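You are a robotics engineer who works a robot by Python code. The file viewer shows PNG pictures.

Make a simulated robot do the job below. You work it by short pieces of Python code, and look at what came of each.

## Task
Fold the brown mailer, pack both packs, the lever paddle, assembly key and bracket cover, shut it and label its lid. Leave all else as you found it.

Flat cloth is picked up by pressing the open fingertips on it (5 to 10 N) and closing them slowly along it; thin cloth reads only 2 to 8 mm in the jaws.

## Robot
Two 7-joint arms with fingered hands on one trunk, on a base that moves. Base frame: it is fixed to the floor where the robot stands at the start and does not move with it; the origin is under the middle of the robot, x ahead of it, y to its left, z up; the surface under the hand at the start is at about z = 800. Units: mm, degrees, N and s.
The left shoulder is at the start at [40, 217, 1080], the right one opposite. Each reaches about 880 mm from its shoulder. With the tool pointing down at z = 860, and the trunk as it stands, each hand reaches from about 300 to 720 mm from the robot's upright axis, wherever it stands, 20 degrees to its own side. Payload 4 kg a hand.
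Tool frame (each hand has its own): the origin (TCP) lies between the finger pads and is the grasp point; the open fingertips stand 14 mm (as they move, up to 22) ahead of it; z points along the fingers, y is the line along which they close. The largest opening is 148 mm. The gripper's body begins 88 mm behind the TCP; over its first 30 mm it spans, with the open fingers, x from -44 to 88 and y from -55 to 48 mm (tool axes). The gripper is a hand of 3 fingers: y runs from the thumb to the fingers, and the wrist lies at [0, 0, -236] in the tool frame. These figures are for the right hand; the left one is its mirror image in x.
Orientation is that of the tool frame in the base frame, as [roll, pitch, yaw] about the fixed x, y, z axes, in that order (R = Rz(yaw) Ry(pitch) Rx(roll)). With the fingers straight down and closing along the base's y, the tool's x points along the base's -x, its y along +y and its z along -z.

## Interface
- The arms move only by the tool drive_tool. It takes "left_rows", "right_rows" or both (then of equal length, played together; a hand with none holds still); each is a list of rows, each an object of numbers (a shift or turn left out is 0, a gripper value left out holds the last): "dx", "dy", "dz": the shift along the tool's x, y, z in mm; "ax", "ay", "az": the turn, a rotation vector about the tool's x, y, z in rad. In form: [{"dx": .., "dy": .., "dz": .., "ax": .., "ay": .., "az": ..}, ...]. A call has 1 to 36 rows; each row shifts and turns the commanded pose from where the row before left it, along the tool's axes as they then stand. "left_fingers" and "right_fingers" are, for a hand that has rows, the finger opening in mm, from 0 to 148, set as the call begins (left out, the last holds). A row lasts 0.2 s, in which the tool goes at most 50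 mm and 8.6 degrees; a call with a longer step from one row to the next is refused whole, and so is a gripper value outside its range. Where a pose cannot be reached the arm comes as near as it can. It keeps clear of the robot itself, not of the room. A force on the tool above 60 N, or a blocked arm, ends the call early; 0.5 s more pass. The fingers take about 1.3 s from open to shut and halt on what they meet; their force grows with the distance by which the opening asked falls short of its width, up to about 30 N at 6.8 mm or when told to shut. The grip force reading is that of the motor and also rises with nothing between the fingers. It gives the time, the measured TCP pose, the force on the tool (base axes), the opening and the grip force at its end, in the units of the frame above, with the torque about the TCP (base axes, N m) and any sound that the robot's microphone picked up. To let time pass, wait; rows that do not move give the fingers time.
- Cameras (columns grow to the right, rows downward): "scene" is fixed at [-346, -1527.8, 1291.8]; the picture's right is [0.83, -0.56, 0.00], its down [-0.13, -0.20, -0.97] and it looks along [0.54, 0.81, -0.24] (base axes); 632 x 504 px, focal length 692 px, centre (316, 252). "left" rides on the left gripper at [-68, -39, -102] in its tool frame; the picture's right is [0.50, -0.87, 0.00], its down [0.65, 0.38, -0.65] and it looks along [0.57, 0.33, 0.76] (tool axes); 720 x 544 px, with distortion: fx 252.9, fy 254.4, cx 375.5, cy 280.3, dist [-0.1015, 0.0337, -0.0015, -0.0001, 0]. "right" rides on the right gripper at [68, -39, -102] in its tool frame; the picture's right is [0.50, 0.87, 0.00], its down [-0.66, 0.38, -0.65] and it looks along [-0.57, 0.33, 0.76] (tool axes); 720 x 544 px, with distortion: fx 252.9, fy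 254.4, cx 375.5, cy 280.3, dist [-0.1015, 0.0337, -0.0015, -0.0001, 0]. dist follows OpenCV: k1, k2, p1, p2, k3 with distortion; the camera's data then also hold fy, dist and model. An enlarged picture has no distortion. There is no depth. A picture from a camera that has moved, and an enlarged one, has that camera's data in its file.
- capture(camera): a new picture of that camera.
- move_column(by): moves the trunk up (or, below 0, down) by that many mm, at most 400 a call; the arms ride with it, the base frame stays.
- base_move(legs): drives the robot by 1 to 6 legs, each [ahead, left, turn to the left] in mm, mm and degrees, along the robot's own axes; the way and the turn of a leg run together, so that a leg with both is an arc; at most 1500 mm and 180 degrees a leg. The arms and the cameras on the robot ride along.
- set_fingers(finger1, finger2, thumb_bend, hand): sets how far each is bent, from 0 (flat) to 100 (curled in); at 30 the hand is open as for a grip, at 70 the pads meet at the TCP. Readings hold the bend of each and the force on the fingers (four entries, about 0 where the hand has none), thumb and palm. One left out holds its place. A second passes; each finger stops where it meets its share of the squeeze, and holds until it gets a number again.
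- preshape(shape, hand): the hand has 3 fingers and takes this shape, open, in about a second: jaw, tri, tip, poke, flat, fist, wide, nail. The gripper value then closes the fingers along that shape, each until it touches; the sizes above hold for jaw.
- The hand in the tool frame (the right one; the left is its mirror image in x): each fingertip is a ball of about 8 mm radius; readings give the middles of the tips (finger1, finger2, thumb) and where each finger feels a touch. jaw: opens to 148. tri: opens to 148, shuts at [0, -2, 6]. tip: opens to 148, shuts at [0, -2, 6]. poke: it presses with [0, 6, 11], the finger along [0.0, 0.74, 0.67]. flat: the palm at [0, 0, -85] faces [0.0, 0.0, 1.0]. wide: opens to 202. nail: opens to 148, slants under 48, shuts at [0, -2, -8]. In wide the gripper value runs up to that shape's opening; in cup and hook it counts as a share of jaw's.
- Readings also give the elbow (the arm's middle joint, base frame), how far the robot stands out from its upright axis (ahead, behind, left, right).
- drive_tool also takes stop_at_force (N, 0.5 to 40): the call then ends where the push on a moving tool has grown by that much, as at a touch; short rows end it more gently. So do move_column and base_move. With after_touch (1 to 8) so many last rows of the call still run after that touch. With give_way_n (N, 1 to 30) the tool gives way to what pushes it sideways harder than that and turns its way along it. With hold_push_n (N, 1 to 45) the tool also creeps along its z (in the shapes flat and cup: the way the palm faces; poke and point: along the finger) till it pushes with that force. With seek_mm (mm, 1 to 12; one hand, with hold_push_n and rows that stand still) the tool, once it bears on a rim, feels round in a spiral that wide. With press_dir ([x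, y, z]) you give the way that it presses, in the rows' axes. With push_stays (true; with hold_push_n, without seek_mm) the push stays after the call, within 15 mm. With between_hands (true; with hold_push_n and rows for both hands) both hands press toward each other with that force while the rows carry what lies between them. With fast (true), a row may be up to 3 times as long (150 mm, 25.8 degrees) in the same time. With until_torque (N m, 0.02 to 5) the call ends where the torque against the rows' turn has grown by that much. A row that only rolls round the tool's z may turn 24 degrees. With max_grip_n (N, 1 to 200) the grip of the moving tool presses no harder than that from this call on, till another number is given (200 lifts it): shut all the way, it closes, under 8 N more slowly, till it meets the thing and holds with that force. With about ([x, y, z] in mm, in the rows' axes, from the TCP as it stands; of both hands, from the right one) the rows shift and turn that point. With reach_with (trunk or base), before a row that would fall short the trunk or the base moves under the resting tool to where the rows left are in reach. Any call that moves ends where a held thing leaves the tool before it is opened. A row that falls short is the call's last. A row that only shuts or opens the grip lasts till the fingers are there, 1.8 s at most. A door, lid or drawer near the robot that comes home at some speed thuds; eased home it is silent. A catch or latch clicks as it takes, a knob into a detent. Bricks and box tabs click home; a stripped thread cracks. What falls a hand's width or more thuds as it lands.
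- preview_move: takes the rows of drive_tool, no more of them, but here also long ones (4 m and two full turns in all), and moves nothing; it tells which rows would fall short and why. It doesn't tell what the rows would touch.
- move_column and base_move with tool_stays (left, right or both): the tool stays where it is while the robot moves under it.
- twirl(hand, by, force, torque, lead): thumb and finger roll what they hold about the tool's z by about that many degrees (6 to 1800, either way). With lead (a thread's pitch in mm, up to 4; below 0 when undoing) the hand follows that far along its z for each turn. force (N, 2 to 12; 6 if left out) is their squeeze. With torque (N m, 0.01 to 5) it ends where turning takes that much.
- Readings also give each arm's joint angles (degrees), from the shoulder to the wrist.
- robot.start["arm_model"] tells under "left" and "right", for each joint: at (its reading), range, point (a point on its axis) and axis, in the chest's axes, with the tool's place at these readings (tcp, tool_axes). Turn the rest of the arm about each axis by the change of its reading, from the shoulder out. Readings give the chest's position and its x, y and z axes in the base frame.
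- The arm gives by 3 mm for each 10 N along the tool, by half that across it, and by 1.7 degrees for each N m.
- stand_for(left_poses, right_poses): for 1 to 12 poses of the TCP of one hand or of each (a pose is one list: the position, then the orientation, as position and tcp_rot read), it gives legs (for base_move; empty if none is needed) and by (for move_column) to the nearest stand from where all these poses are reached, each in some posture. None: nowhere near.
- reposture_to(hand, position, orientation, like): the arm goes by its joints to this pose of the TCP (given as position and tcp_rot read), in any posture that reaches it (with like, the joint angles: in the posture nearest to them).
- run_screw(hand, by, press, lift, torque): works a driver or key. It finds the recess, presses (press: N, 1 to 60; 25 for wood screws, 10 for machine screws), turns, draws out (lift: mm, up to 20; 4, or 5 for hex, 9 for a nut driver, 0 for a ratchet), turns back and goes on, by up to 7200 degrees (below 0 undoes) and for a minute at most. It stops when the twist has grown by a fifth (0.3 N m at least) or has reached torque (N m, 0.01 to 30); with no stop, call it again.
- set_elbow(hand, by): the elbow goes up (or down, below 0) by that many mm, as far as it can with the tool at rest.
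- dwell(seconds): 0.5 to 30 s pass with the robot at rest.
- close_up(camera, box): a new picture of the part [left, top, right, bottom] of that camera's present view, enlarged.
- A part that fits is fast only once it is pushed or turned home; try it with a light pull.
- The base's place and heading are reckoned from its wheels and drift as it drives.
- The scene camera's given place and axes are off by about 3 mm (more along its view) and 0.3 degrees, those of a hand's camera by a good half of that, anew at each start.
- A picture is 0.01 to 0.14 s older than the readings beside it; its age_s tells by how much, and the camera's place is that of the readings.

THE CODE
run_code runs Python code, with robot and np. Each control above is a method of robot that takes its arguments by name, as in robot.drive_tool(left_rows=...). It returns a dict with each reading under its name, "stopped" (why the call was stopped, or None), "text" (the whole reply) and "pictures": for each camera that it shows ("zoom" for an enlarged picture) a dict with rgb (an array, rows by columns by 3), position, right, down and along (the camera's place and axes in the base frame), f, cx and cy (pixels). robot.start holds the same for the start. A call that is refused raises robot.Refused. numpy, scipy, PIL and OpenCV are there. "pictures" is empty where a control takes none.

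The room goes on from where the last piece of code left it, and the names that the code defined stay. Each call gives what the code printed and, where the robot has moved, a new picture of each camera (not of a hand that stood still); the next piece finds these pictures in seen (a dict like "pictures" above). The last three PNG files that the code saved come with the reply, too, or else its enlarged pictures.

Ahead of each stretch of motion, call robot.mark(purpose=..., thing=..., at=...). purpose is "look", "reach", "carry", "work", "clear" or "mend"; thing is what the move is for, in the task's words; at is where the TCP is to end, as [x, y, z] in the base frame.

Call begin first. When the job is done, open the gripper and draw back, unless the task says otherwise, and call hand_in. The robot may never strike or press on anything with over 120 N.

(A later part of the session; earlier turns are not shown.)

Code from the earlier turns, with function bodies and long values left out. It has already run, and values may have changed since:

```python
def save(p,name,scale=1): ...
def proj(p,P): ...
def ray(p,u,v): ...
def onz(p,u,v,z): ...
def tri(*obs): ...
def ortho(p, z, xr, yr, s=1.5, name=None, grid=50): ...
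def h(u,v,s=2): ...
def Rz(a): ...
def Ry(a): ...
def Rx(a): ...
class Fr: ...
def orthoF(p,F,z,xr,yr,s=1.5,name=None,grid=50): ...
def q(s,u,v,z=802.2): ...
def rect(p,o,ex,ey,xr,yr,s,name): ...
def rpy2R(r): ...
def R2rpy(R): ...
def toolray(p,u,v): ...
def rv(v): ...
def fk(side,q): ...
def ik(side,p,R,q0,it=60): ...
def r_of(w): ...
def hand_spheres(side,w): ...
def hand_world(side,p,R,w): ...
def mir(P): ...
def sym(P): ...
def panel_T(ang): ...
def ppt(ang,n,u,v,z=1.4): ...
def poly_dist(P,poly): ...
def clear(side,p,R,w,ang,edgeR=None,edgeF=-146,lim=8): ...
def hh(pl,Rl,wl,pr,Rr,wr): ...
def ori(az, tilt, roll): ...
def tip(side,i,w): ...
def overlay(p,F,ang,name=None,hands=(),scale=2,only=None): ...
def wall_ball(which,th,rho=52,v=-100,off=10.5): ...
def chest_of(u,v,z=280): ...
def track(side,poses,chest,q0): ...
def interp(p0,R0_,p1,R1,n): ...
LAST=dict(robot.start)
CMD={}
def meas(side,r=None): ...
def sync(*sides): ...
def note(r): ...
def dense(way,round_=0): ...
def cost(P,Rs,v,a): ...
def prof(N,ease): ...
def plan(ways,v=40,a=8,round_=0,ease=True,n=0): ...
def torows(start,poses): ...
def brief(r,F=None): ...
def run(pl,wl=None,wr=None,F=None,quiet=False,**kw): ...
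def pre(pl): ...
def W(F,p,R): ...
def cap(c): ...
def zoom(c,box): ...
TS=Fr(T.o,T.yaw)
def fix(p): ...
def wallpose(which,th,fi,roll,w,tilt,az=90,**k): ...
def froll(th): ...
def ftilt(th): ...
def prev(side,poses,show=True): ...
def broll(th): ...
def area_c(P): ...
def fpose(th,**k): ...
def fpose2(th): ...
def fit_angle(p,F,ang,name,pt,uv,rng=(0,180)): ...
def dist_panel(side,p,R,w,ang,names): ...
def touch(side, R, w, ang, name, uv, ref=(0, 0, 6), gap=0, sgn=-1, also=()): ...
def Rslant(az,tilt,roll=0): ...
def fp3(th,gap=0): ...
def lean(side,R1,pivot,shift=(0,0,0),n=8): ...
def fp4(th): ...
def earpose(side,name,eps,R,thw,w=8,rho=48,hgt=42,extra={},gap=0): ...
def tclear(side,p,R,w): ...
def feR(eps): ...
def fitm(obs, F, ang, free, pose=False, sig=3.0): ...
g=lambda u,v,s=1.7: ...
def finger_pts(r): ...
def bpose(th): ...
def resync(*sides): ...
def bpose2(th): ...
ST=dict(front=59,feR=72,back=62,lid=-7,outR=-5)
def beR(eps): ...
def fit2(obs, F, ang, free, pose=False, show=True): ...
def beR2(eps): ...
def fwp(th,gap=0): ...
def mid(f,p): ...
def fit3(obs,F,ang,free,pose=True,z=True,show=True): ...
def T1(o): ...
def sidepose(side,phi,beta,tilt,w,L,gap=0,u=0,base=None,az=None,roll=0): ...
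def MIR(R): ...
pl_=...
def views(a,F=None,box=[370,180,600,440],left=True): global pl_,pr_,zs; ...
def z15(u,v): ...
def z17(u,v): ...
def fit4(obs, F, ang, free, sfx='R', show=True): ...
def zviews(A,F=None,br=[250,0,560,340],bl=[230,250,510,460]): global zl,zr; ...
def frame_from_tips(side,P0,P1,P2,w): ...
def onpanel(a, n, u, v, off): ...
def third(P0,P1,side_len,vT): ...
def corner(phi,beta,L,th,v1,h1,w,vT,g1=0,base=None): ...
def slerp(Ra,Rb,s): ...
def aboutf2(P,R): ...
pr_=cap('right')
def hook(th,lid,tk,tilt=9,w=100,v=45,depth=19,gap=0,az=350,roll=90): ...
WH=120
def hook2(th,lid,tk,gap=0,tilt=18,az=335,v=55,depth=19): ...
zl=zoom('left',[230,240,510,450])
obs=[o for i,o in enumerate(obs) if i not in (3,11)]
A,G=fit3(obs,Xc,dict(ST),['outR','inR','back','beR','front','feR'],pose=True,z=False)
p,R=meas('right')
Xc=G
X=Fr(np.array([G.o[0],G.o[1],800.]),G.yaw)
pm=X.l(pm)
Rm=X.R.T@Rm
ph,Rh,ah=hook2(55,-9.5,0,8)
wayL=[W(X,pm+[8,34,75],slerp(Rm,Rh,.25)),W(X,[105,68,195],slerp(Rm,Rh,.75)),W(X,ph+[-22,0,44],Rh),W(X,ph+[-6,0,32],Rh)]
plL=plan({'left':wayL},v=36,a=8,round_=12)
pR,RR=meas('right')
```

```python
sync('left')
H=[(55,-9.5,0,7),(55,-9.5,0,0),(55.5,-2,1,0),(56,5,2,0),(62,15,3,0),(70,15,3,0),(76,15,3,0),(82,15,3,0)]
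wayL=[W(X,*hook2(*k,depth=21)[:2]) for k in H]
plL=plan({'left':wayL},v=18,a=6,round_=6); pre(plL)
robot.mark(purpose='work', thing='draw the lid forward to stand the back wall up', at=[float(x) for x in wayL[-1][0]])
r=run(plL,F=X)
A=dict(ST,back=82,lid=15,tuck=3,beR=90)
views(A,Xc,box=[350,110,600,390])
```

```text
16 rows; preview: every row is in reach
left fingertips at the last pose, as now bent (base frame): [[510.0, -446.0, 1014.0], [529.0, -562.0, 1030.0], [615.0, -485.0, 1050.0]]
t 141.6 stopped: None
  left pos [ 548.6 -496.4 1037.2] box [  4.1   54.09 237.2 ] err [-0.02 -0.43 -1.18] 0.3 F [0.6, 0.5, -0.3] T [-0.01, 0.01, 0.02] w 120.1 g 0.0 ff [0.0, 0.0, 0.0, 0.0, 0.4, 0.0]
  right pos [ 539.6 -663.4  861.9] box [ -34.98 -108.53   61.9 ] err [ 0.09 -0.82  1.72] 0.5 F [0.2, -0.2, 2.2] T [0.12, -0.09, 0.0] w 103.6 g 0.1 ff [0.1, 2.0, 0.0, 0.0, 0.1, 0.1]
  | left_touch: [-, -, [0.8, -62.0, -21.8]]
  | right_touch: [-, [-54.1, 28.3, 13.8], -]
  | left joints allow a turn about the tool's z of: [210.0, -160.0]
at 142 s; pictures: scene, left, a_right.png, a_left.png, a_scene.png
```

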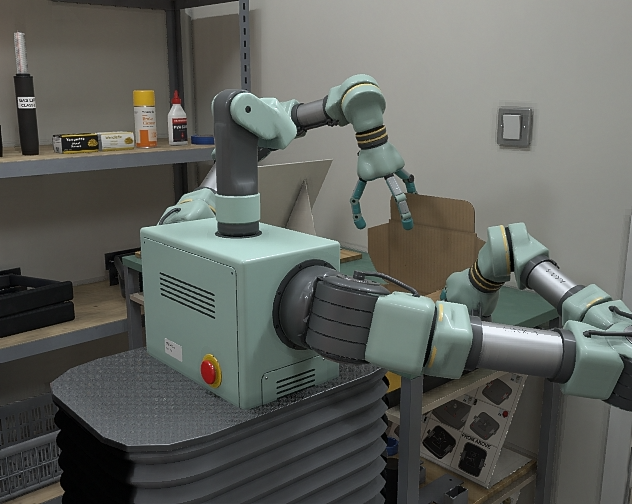

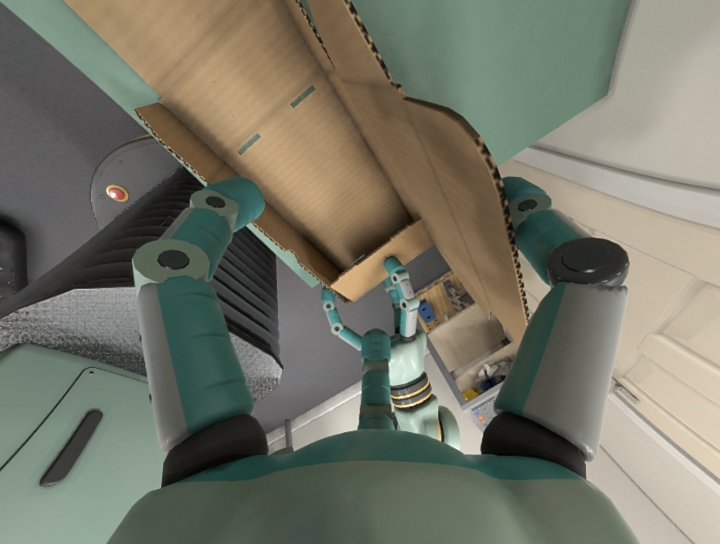

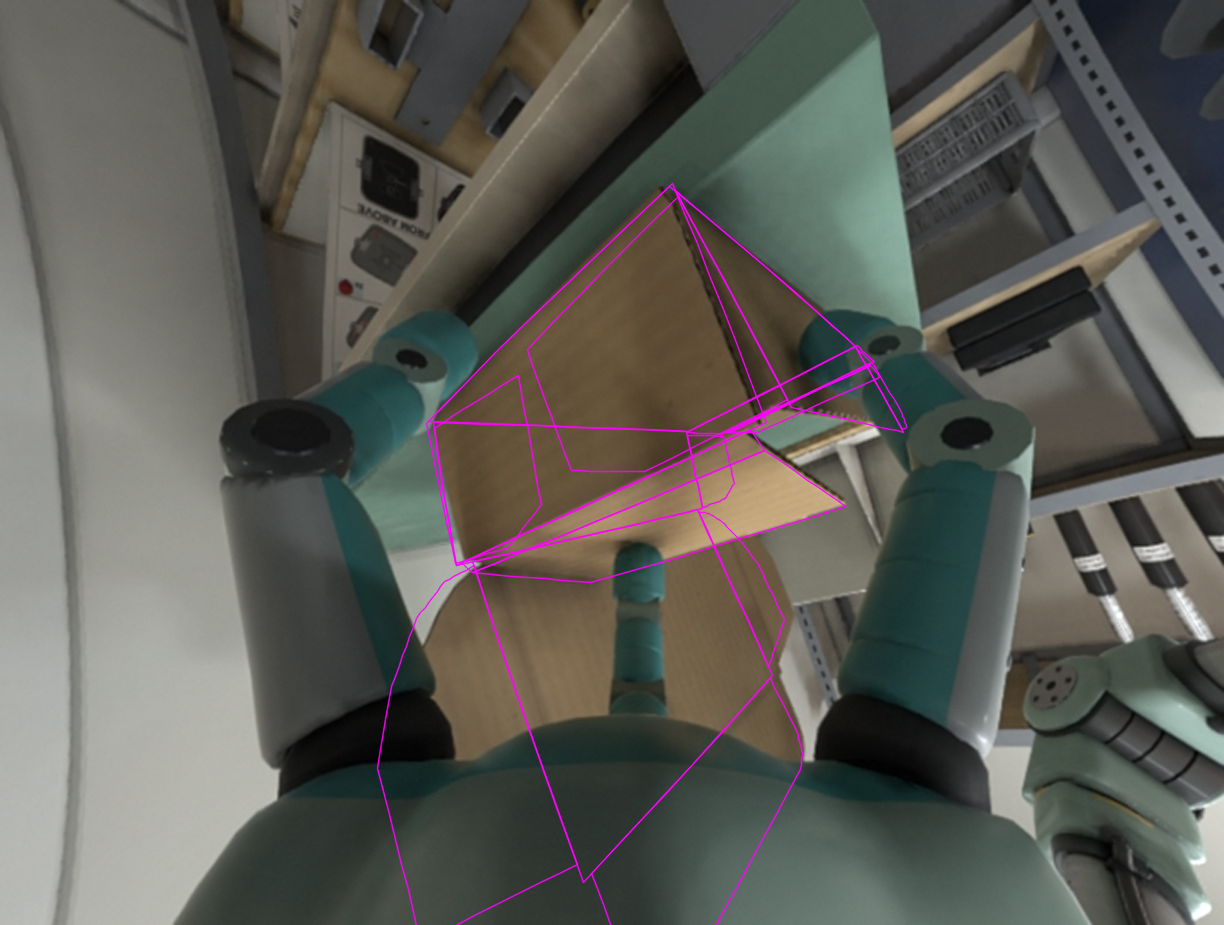

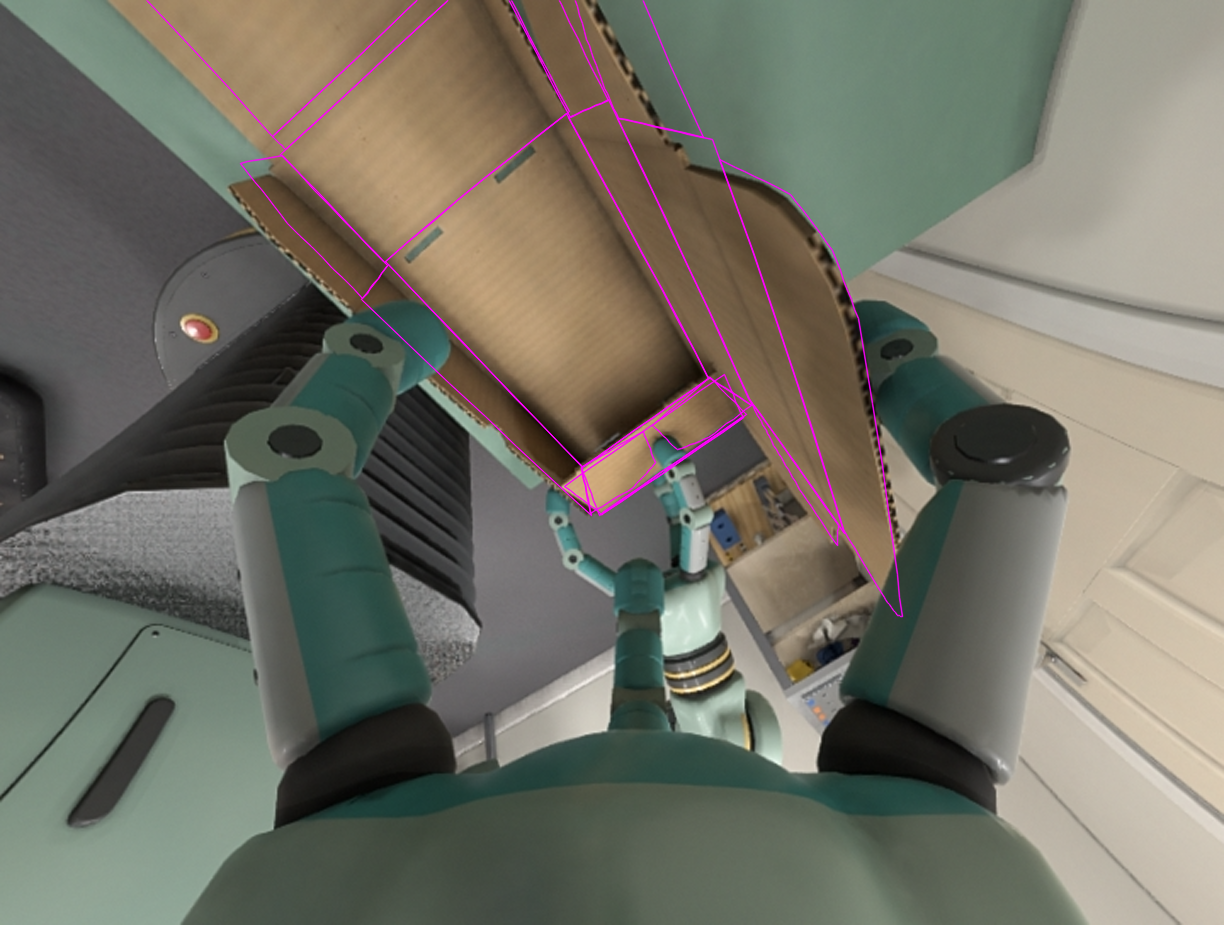

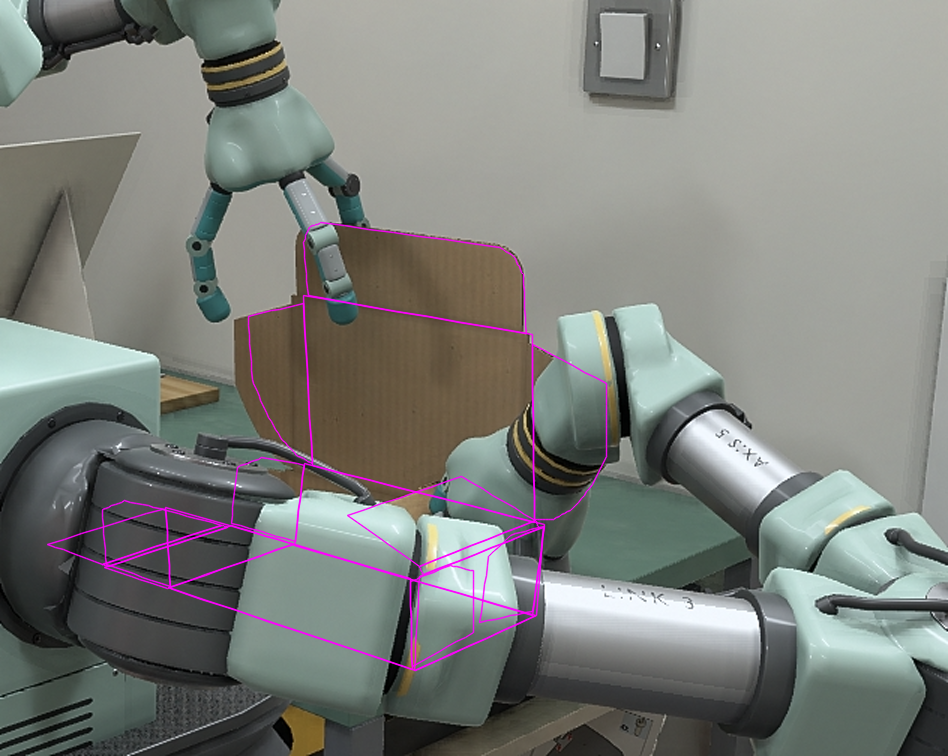

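```python
zl=zoom('left',[290,180,470,320]); zl['rgb']=np.clip((zl['rgb']/255.)**0.6*255,0,255).astype(np.uint8)
obs=[(pl_,'floor',(-54,109.5,2.8),g(407,260)),(pl_,'floor',(-24,109.5,2.8),g(440,231)),(pl_,'floor',(24,109.5,2.8),g(497,180)),(pl_,'floor',(54,109.5,2.8),g(533,149)),
(pr_,'outR',(-73,-115,0),g(665,188)),(pr_,'inR',(-68,-256,0),g(843,505)),(pr_,'outR',(-73,-183,0),g(755,420)),(pl_,'feL',(-123,182),g(231,187)),(pl_,'lid',(286,104),g(680,145)),(pl_,'back',(142,112.5),g(597,118)),(pr_,'front',(-141,-112.5),g(788,408)),(pl_,'inR',(-68,-256),g(562,487))]
obs=[o for i,o in enumerate(obs) if i!=9]
A,G=fit3(obs,Xc,dict(A,back=87,lid=9,tuck=0),['outR','inR','back','front'],pose=True,z=False)
print(TS.l(G.o),G.yaw)
overlay(pr_,G,A,'a_right.png',scale=1.7); save(zl,'a_left.png',1.7); overlay(pl_,G,A,'a_scene.png',scale=1.7)
p,R=meas('right'); print([np.round(G.l(p+R@np.array(t))).tolist() for t in LAST['right_fingertips']])
```

```text
{'outR': 89.1, 'inR': 38.1, 'back': 86.0, 'front': 85.0} [-4.7  0.6  2.1] res [-0.8 -0.3 -0.5 -1.2 -1.  -0.7 -0.6 -1.2 -2.8 -3.7  5.2 -0.7 -0.9  2.3 -0.9 -2.2  0.8  1.1 -0.2 -0.8 -0.1  0.3]
[ -19.78 -172.44    2.  ] 12.544677461743953
[[-89.0, -84.0, 53.0], [5.0, -78.0, 91.0], [-17.0, -150.0, 22.0]]
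at 142 s; pictures: a_right.png, a_left.png, a_scene.png
```

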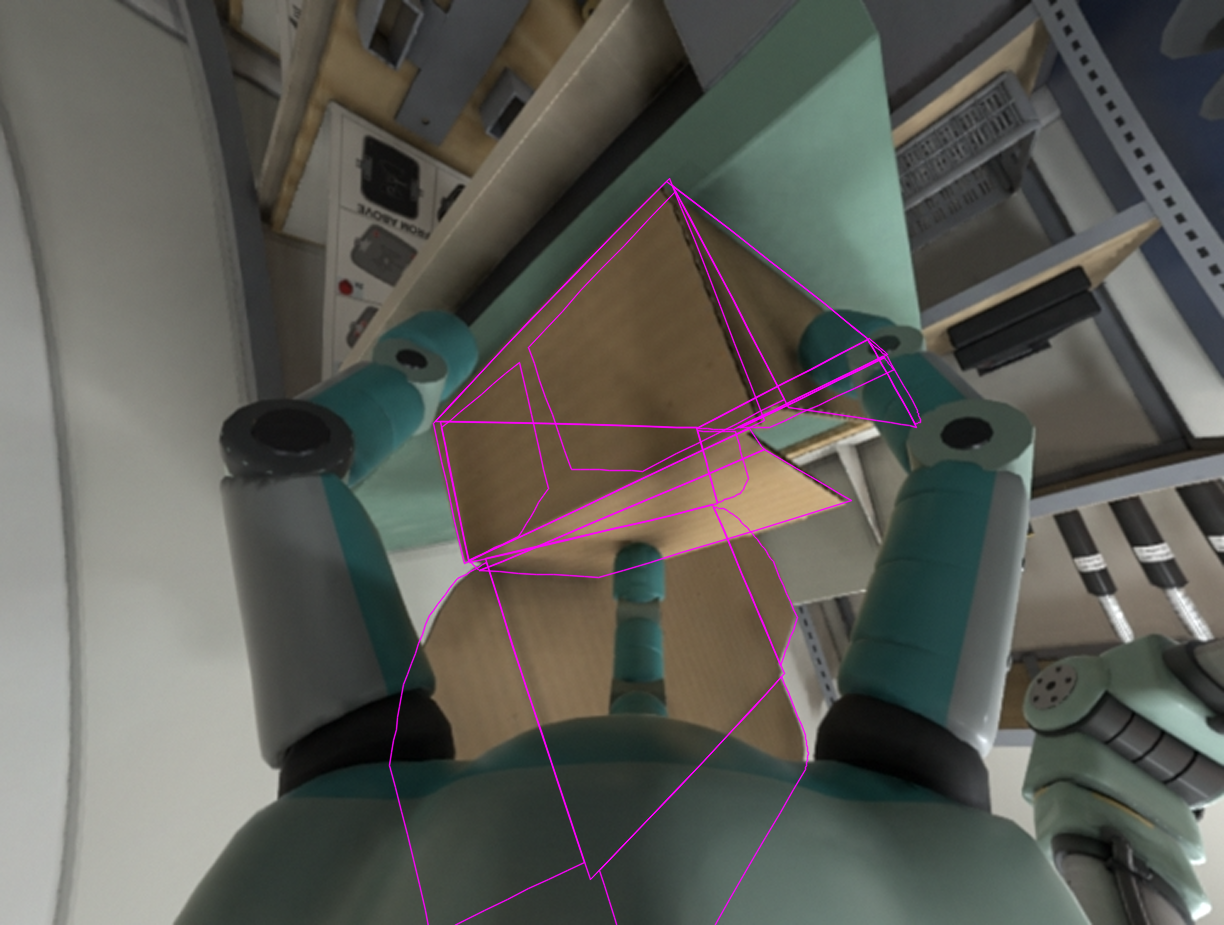

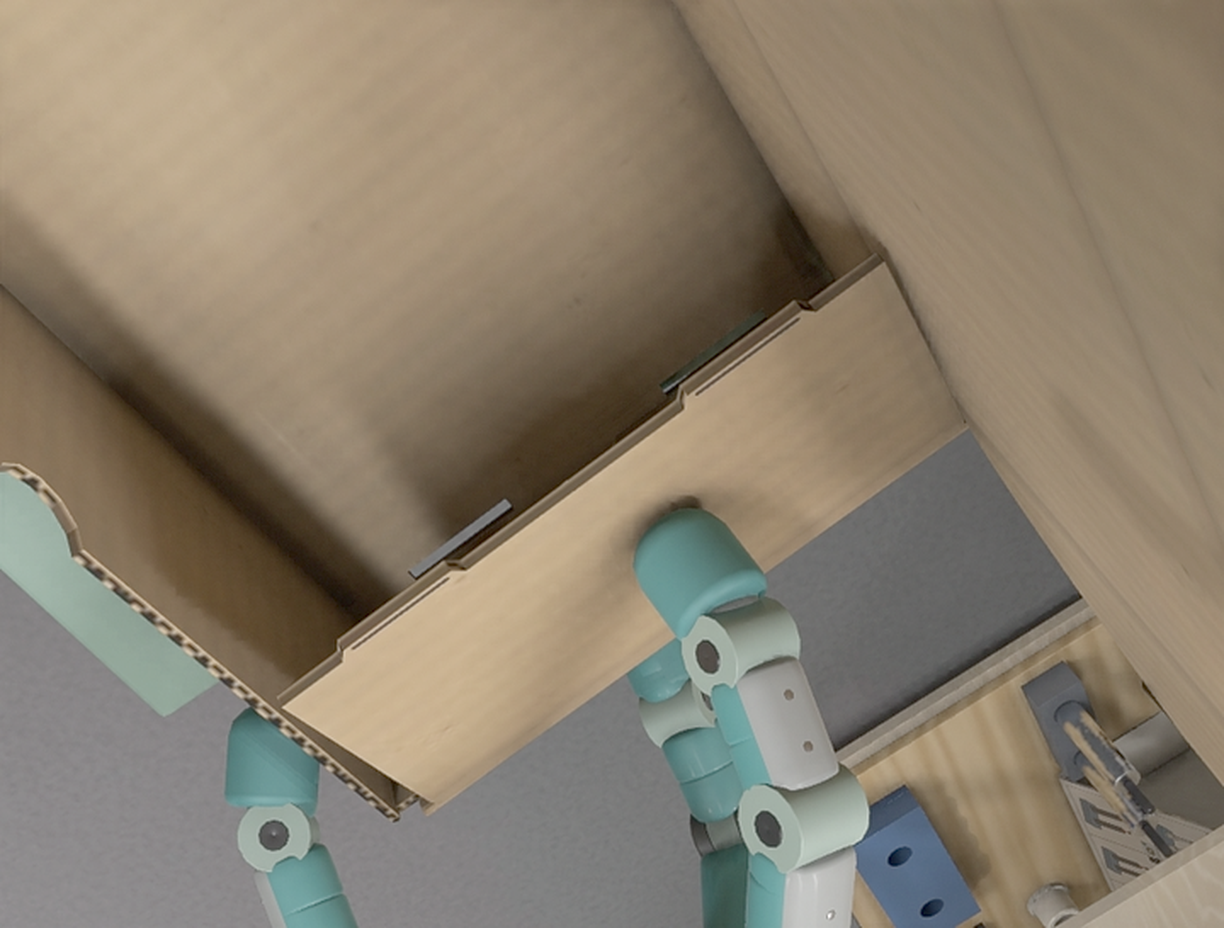

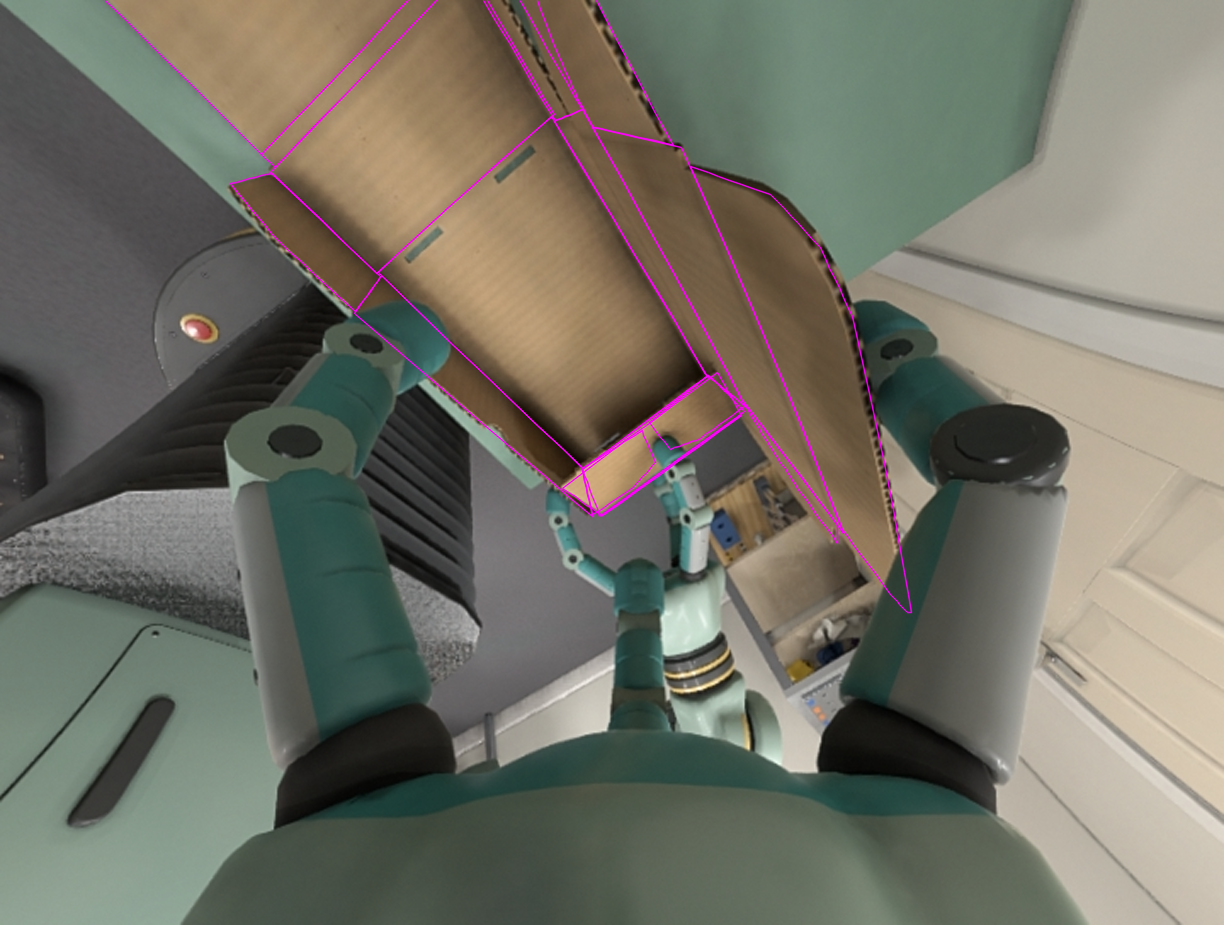

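```python
Xc=G; X=Fr(np.array([G.o[0],G.o[1],800.]),G.yaw)
ST.update(front=85,feR=89,outR=89,spR=36,inR=38,beR=90,back=86,lid=9,tuck=0)
resync('right')
pc,Rc=CMD['right']; Rc=X.R.T@Rc; pc=X.l(pc)
P2c=pc+Rc@tip('right',1,104); print(P2c)
def Rsym(tilt,lb=0): return Ry(lb)@Rslant(90,tilt,0)
print(Rsym(30,6)[:,2])
def f2pose(P,R,w): return (np.array(P,float)-R@tip('right',1,w),R)
RA=Rsym(32,6)
wayA=[f2pose(P2c+(np.array([6,-74,84])-P2c)*s,slerp(Rc,RA,s),104) for s in (.25,.5,.75,1)]
pL,RL=meas('left')
A=dict(ST,spR=44,inR=45)
for p,R in wayA: print(np.round(p),[np.round(p+R@tip('right',i,104)).tolist() for i in range(3)],clear('right',p,R,104,A,edgeR=-108,lim=10),hh(X.l(pL),X.R.T@RL,120,p,R,104))
pB,RB=f2pose([8,-74,81],Rsym(17,3),54)
print('B',np.round(pB),[np.round(pB+RB@tip('right',i,54)).tolist() for i in range(3)],clear('right',pB,RB,54,dict(A,inR=50),edgeR=-108,lim=10),hh(X.l(pL),X.R.T@RL,120,pB,RB,54))
plA=plan({'right':[W(X,*q) for q in wayA]},v=12,a=6); pre({'right':plA['right']+[W(X,pB,RB)]})
```

```text
[  7.29 -77.45  92.87]
[-0.09  0.5  -0.86]
[ -39. -107.   65.] [[-93.0, -82.0, 64.0], [7.0, -77.0, 91.0], [-26.0, -151.0, 26.0]] {'front': (4.5, 'f1d'), 'inR': (5.9, 'f2d')} (119.4, 'f2d', 'f2p')
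[ -42. -106.   69.] [[-96.0, -80.0, 74.0], [7.0, -76.0, 88.0], [-35.0, -151.0, 31.0]] {'front': (8.2, 'f1d'), 'inR': (3.6, 'f2d')} (119.9, 'f2d', 'f2p')
[ -45. -104.   74.] [[-98.0, -77.0, 85.0], [6.0, -75.0, 86.0], [-43.0, -151.0, 36.0]] {'inR': (1.4, 'f2d')} (116.5, 'f2d', 'body')
[ -47. -103.   79.] [[-97.0, -74.0, 95.0], [6.0, -74.0, 84.0], [-51.0, -150.0, 42.0]] {'inR': (-0.9, 'f2d')} (109.5, 'f2d', 'body')
B [-22. -92.  83.] [[-53.0, -74.0, 84.0], [8.0, -74.0, 81.0], [-23.0, -124.0, 67.0]] {'feR': (2.5, 'thd'), 'outR': (-1.3, 'thd'), 'spR': (-1.1, 'thd'), 'inR': (-0.6, 'f2d')} (70.6, 'f2d', 'body')
8 rows; preview: every row is in reach
right fingertips at the last pose, as now bent (base frame): [[490.0, -627.0, 888.0], [590.0, -605.0, 883.0], [558.0, -700.0, 860.0]]
at 142 s; pictures: scene
```

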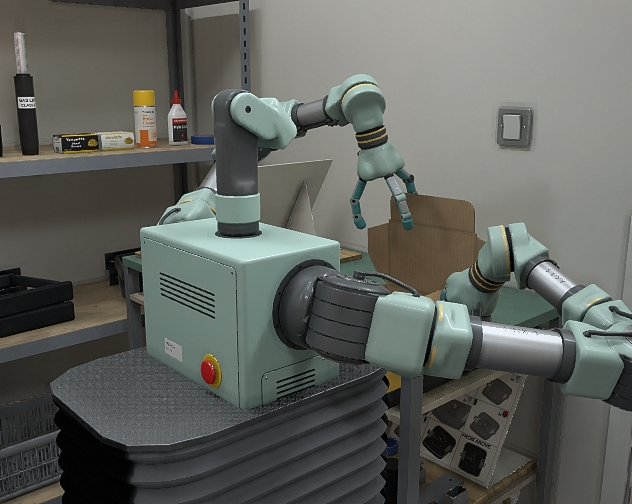

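```python
robot.mark(purpose='work', thing='roll the right side wall over the ears', at=[float(x) for x in X.w(pB)])
r=run(plA,F=X); print('F box',X.R.T@np.array(LAST['right_ft_force']))
if not r['stopped']:
    pB,RB=f2pose([9,-74,81],Rsym(26,3),61)
    pl=plan({'right':[W(X,pB,RB)]},n=4,ease=False)
    r=run(pl,wr=61,F=X); print('F box',X.R.T@np.array(LAST['right_ft_force']))
A=dict(ST,spR=45,inR=48)
pr_=cap('right'); overlay(pr_,Xc,A,'a_right.png',scale=1.7)
pl_=cap('left'); overlay(pl_,Xc,A,'a_scene.png',scale=1.7)
zl=zoom('left',[290,180,470,320]); overlay(zl,Xc,A,'a_left.png',scale=1.7)
```

```text
t 143.3 stopped: None
  left pos [ 548.8 -496.2 1037.2] box [ 11.04  53.24 237.2 ] err [ 0.18 -0.23 -1.18] 0.3 F [0.8, -0.3, 0.7] T [-0.01, 0.01, -0.01] w 120.3 g 0.2 ff [0.0, 0.1, 0.0, 0.0, 0.4, 0.1]
  right pos [ 528.4 -660.6  879.1] box [ -44.58 -102.81   79.1 ] err [2.21 0.3  0.42] 0.5 F [0.8, 0.3, 3.1] T [0.15, -0.15, 0.02] w 103.7 g 0.0 ff [0.1, 2.7, 0.0, 0.0, 0.1, 0.1]
  | left_touch: [-, -, [0.6, -60.9, -22.3]]
  | right_touch: [-, [-57.1, 27.9, 14.4], -]
  | right joints allow a turn about the tool's z of: [40.0, -300.0]
F box [0.85 0.12 3.1 ]
t 144.8 stopped: None
  left pos [ 548.9 -496.1 1037.1] box [ 11.16  53.31 237.1 ] err [ 0.28 -0.13 -1.28] 0.3 F [1.0, 0.4, -0.3] T [-0.01, -0.01, 0.02] w 120.1 g 0.0 ff [0.0, 0.0, 0.1, 0.0, 0.5, 0.1]
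  right pos [ 547.6 -646.6  879.1] box [-22.8  -93.31  79.1 ] err [ 1.48  0.96 -0.6 ] 0.3 F [-0.5, -0.1, 2.3] T [0.04, -0.05, 0.05] w 55.4 g 0.1 ff [0.1, 2.8, 0.0, 0.1, 0.4, 0.1]
  | left_touch: [-, -, [0.6, -61.1, -21.5]]
  | right_touch: [-, [-26.9, 13.3, 12.4], [0.0, -28.8, 7.9]]
  | right joints allow a turn about the tool's z of: [80.0, -300.0]
F box [-0.51  0.01  2.3 ]
at 145 s; pictures: scene, right, a_right.png, a_scene.png, a_left.png
```

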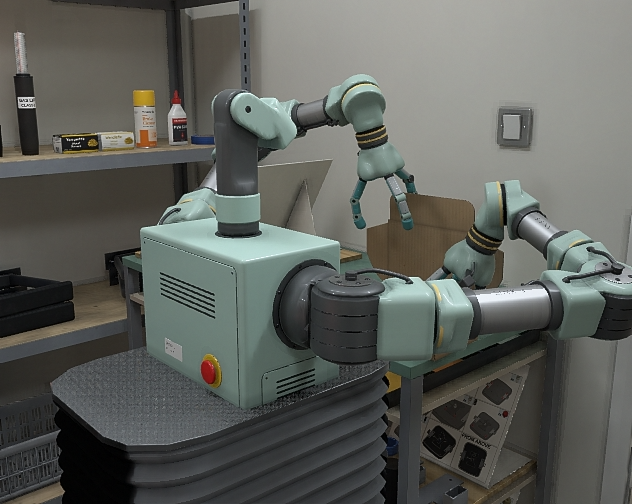

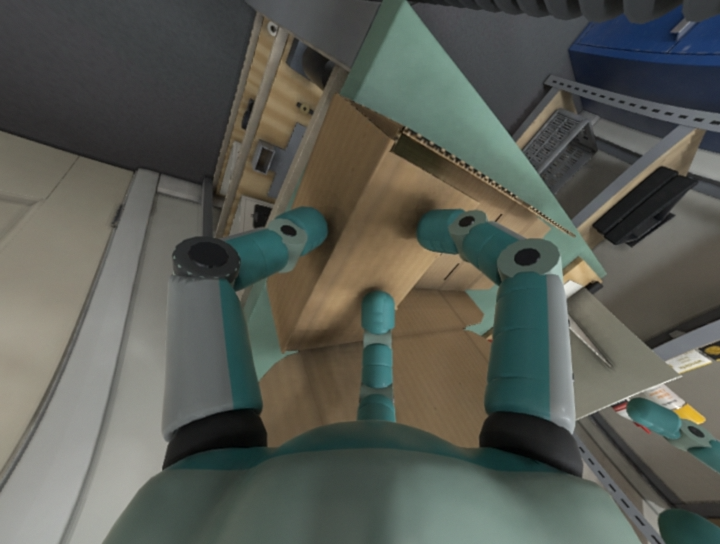

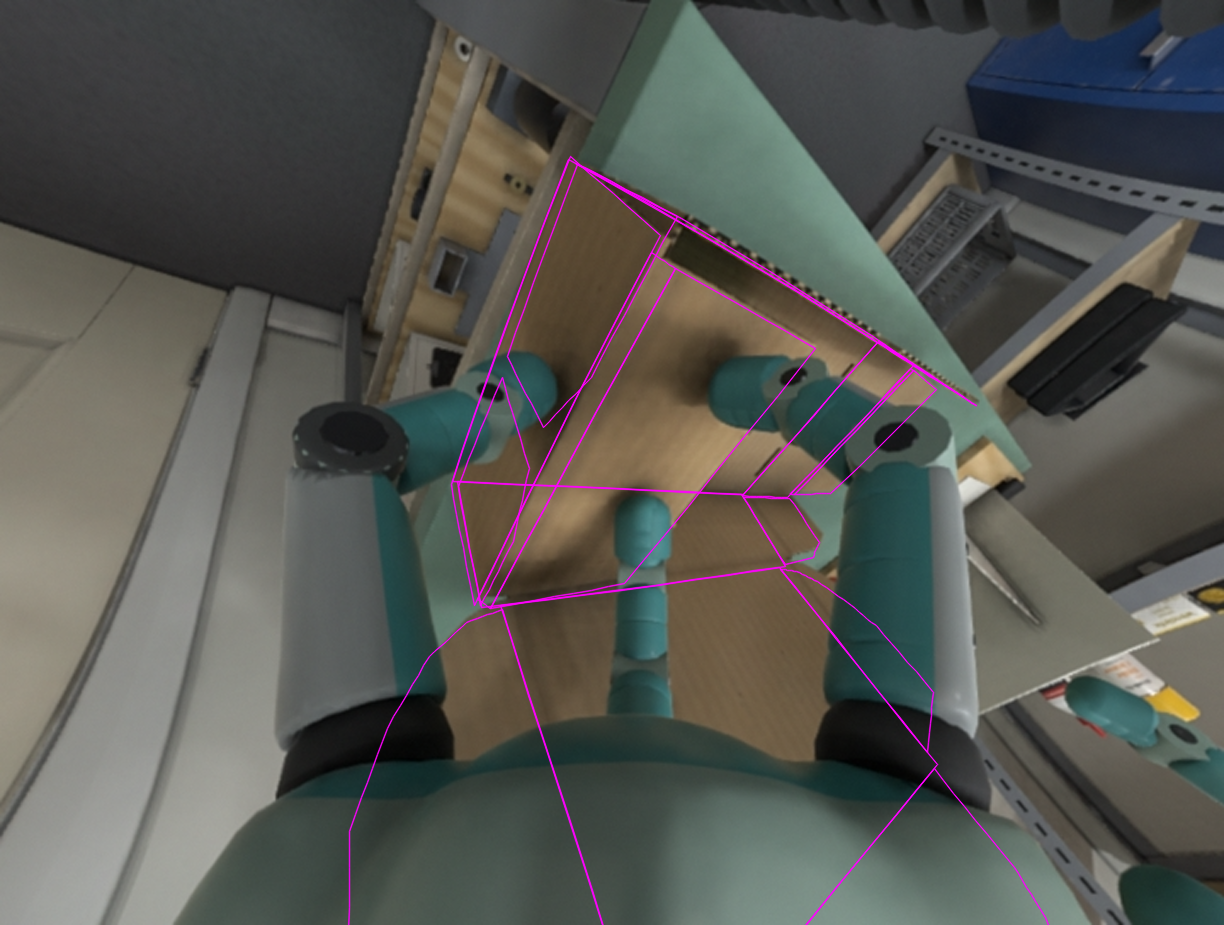

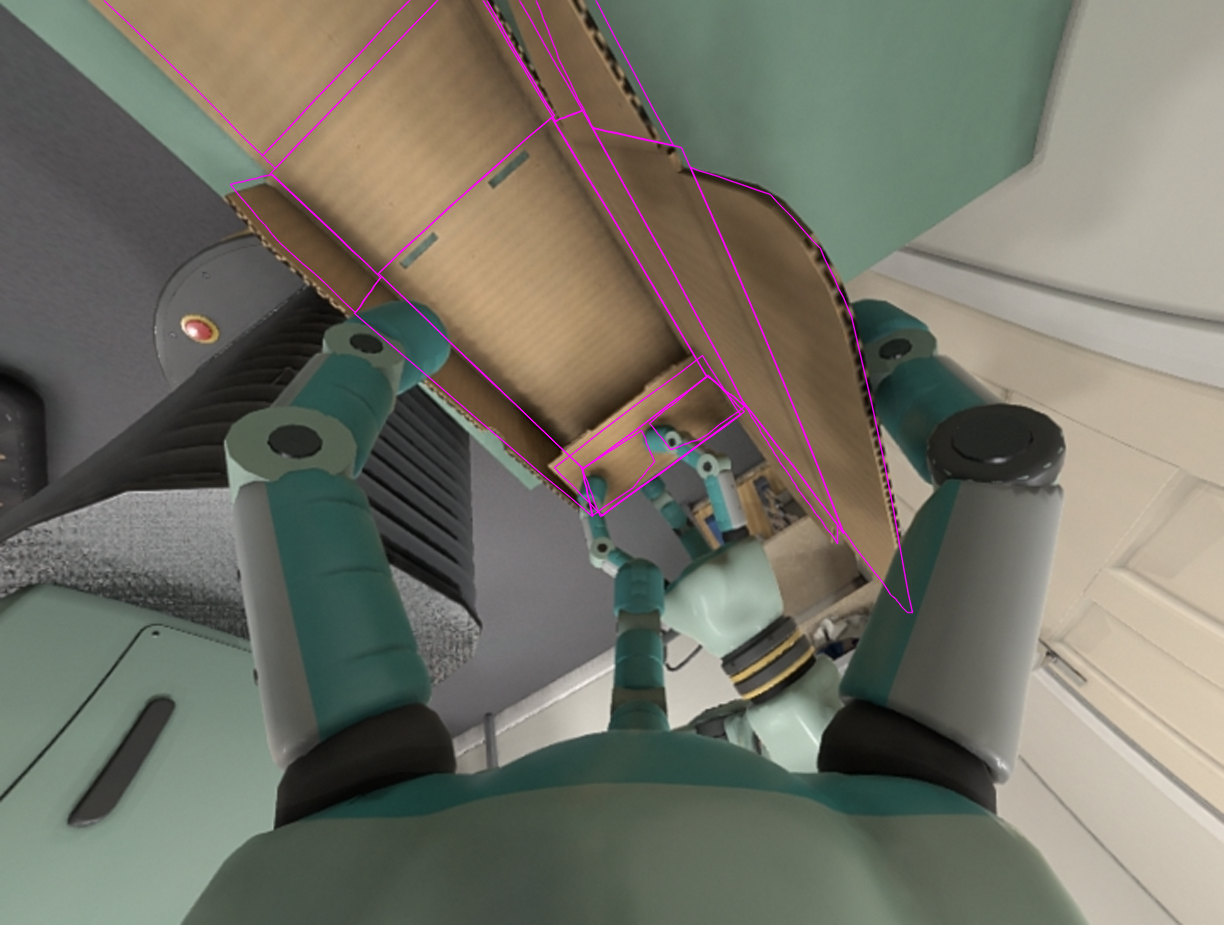

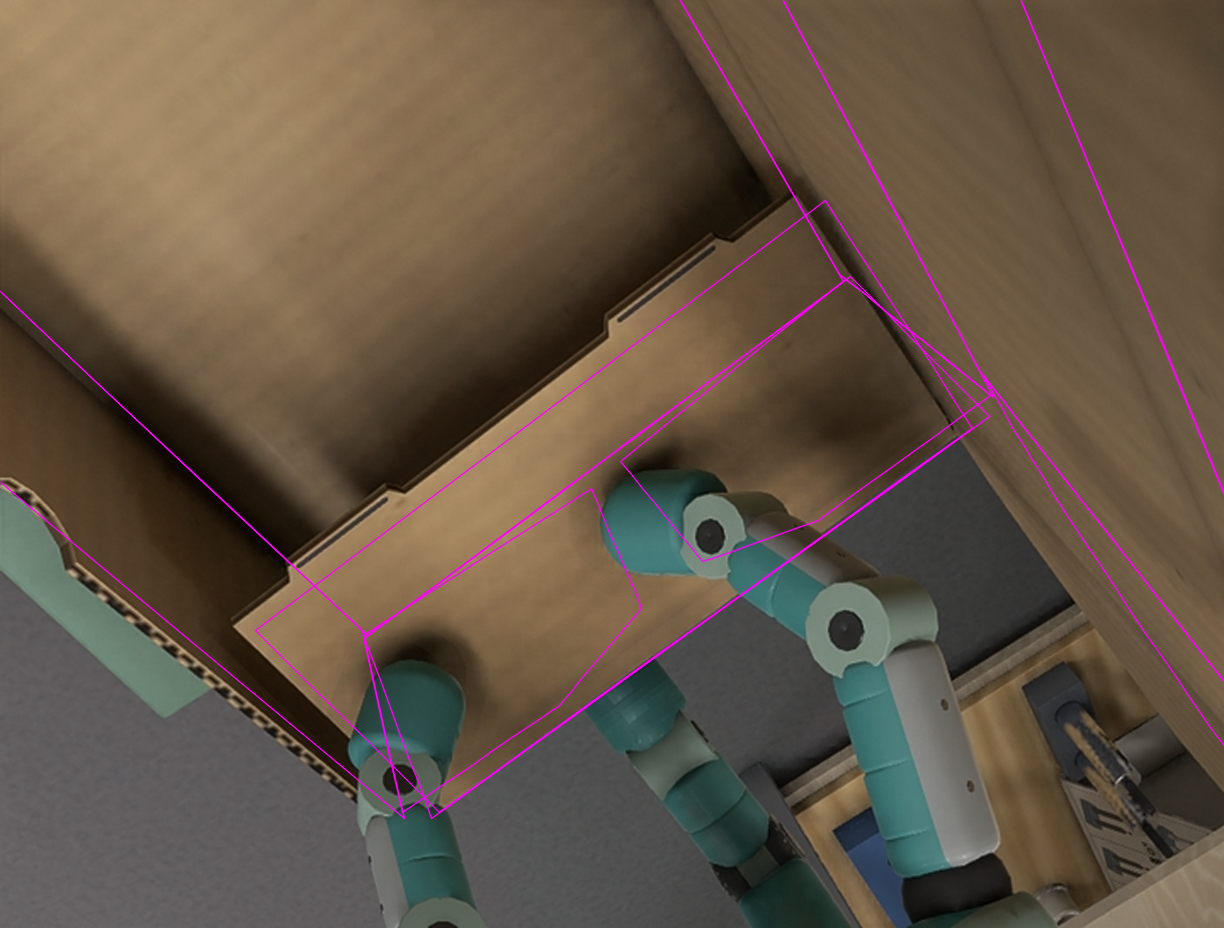

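```python
resync('right'); print(LAST['right_fingertips'])
def thpose(tilt,zT,u,w,lb=0,vT=-124.6):
    R=Rsym(tilt,lb); t=R@tip('right',2,w); return np.array([u,vT-t[1],zT-t[2]]),R
wayC=[thpose(20,50,-21,56,2),thpose(13,42,-19,56,0),thpose(6,30,-17,56,-2)]
A=dict(ST,spR=72,inR=73)
for p,R in wayC: print(np.round(p),[np.round(p+R@tip('right',i,56)).tolist() for i in range(3)],clear('right',p+[5,0,0],R,56,A,edgeR=-108,lim=10),hh(X.l(pL),X.R.T@RL,120,p,R,56))
pl=plan({'right':[W(X,*q) for q in wayC]},v=9,a=5); pre(pl)
robot.mark(purpose='work', thing='turn the inner wall of the right side down', at=[float(x) for x in X.w(wayC[-1][0])])
r=run(pl,F=X); print('F box',X.R.T@np.array(LAST['right_ft_force']))
Xc=Fr(Xc.w(np.array([-5,0,0.])),Xc.yaw)
pr_=cap('right'); overlay(pr_,Xc,A,'a_right.png',scale=1.7)
pl_=cap('left'); overlay(pl_,Xc,A,'a_scene.png',scale=1.7)
zl=zoom('left',[290,180,470,320]); save(zl,'a_left.png',1.7)
```

```text
[[24.3, 15.5, 3.7], [-25.8, 17.3, 4.2], [-0.4, -33.4, 5.4]]
[-21. -93.  68.] [[-52.0, -74.0, 70.0], [10.0, -74.0, 67.0], [-22.0, -125.0, 50.0]] {'feR': (1.6, 'thd'), 'outR': (-0.6, 'thd'), 'spR': (5.2, 'thd')} (82.1, 'f2d', 'body')
[-19. -91.  56.] [[-50.0, -72.0, 54.0], [12.0, -72.0, 54.0], [-19.0, -125.0, 42.0]] {'feR': (1.6, 'thd'), 'outR': (-0.5, 'thd'), 'spR': (5.3, 'thm')} (68.8, 'f2d', 'body')
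[-17. -89.  40.] [[-48.0, -71.0, 35.0], [14.0, -71.0, 37.0], [-17.0, -125.0, 30.0]] {'front': (9.5, 'f1p'), 'feR': (1.6, 'thd'), 'outR': (-0.3, 'thd'), 'inR': (0.5, 'f1d')} (48.4, 'f2m', 'wrist')
7 rows; preview: every row is in reach
right fingertips at the last pose, as now bent (base frame): [[517.0, -632.0, 837.0], [573.0, -619.0, 839.0], [558.0, -678.0, 831.0]]
t 146.9 stopped: None
  left pos [ 548.7 -495.9 1037.2] box [ 11.01  53.55 237.2 ] err [ 0.08  0.07 -1.18] 0.3 F [1.0, 0.4, -0.2] T [-0.02, -0.02, 0.01] w 120.1 g 0.1 ff [0.1, 0.0, 0.1, 0.1, 0.3, 0.0]
  right pos [ 551.7 -643.8  840.9] box [-18.19 -91.47  40.9 ] err [-0.72 -2.25  1.18] 0.3 F [0.6, 0.5, 1.3] T [0.03, -0.01, 0.03] w 61.9 g 0.1 ff [0.4, 1.2, 0.0, 0.0, 0.6, 0.0]
  | left_touch: [-, -, [-0.1, -61.2, -22.3]]
  | right_touch: [[35.7, 15.0, 14.4], [-37.1, 15.0, 15.1], [-0.3, -31.2, 6.5]]
  | right joints allow a turn about the tool's z of: [70.0, -310.0]
F box [0.69 0.36 1.3 ]
at 147 s; pictures: scene, right, a_right.png, a_scene.png, a_left.png
```

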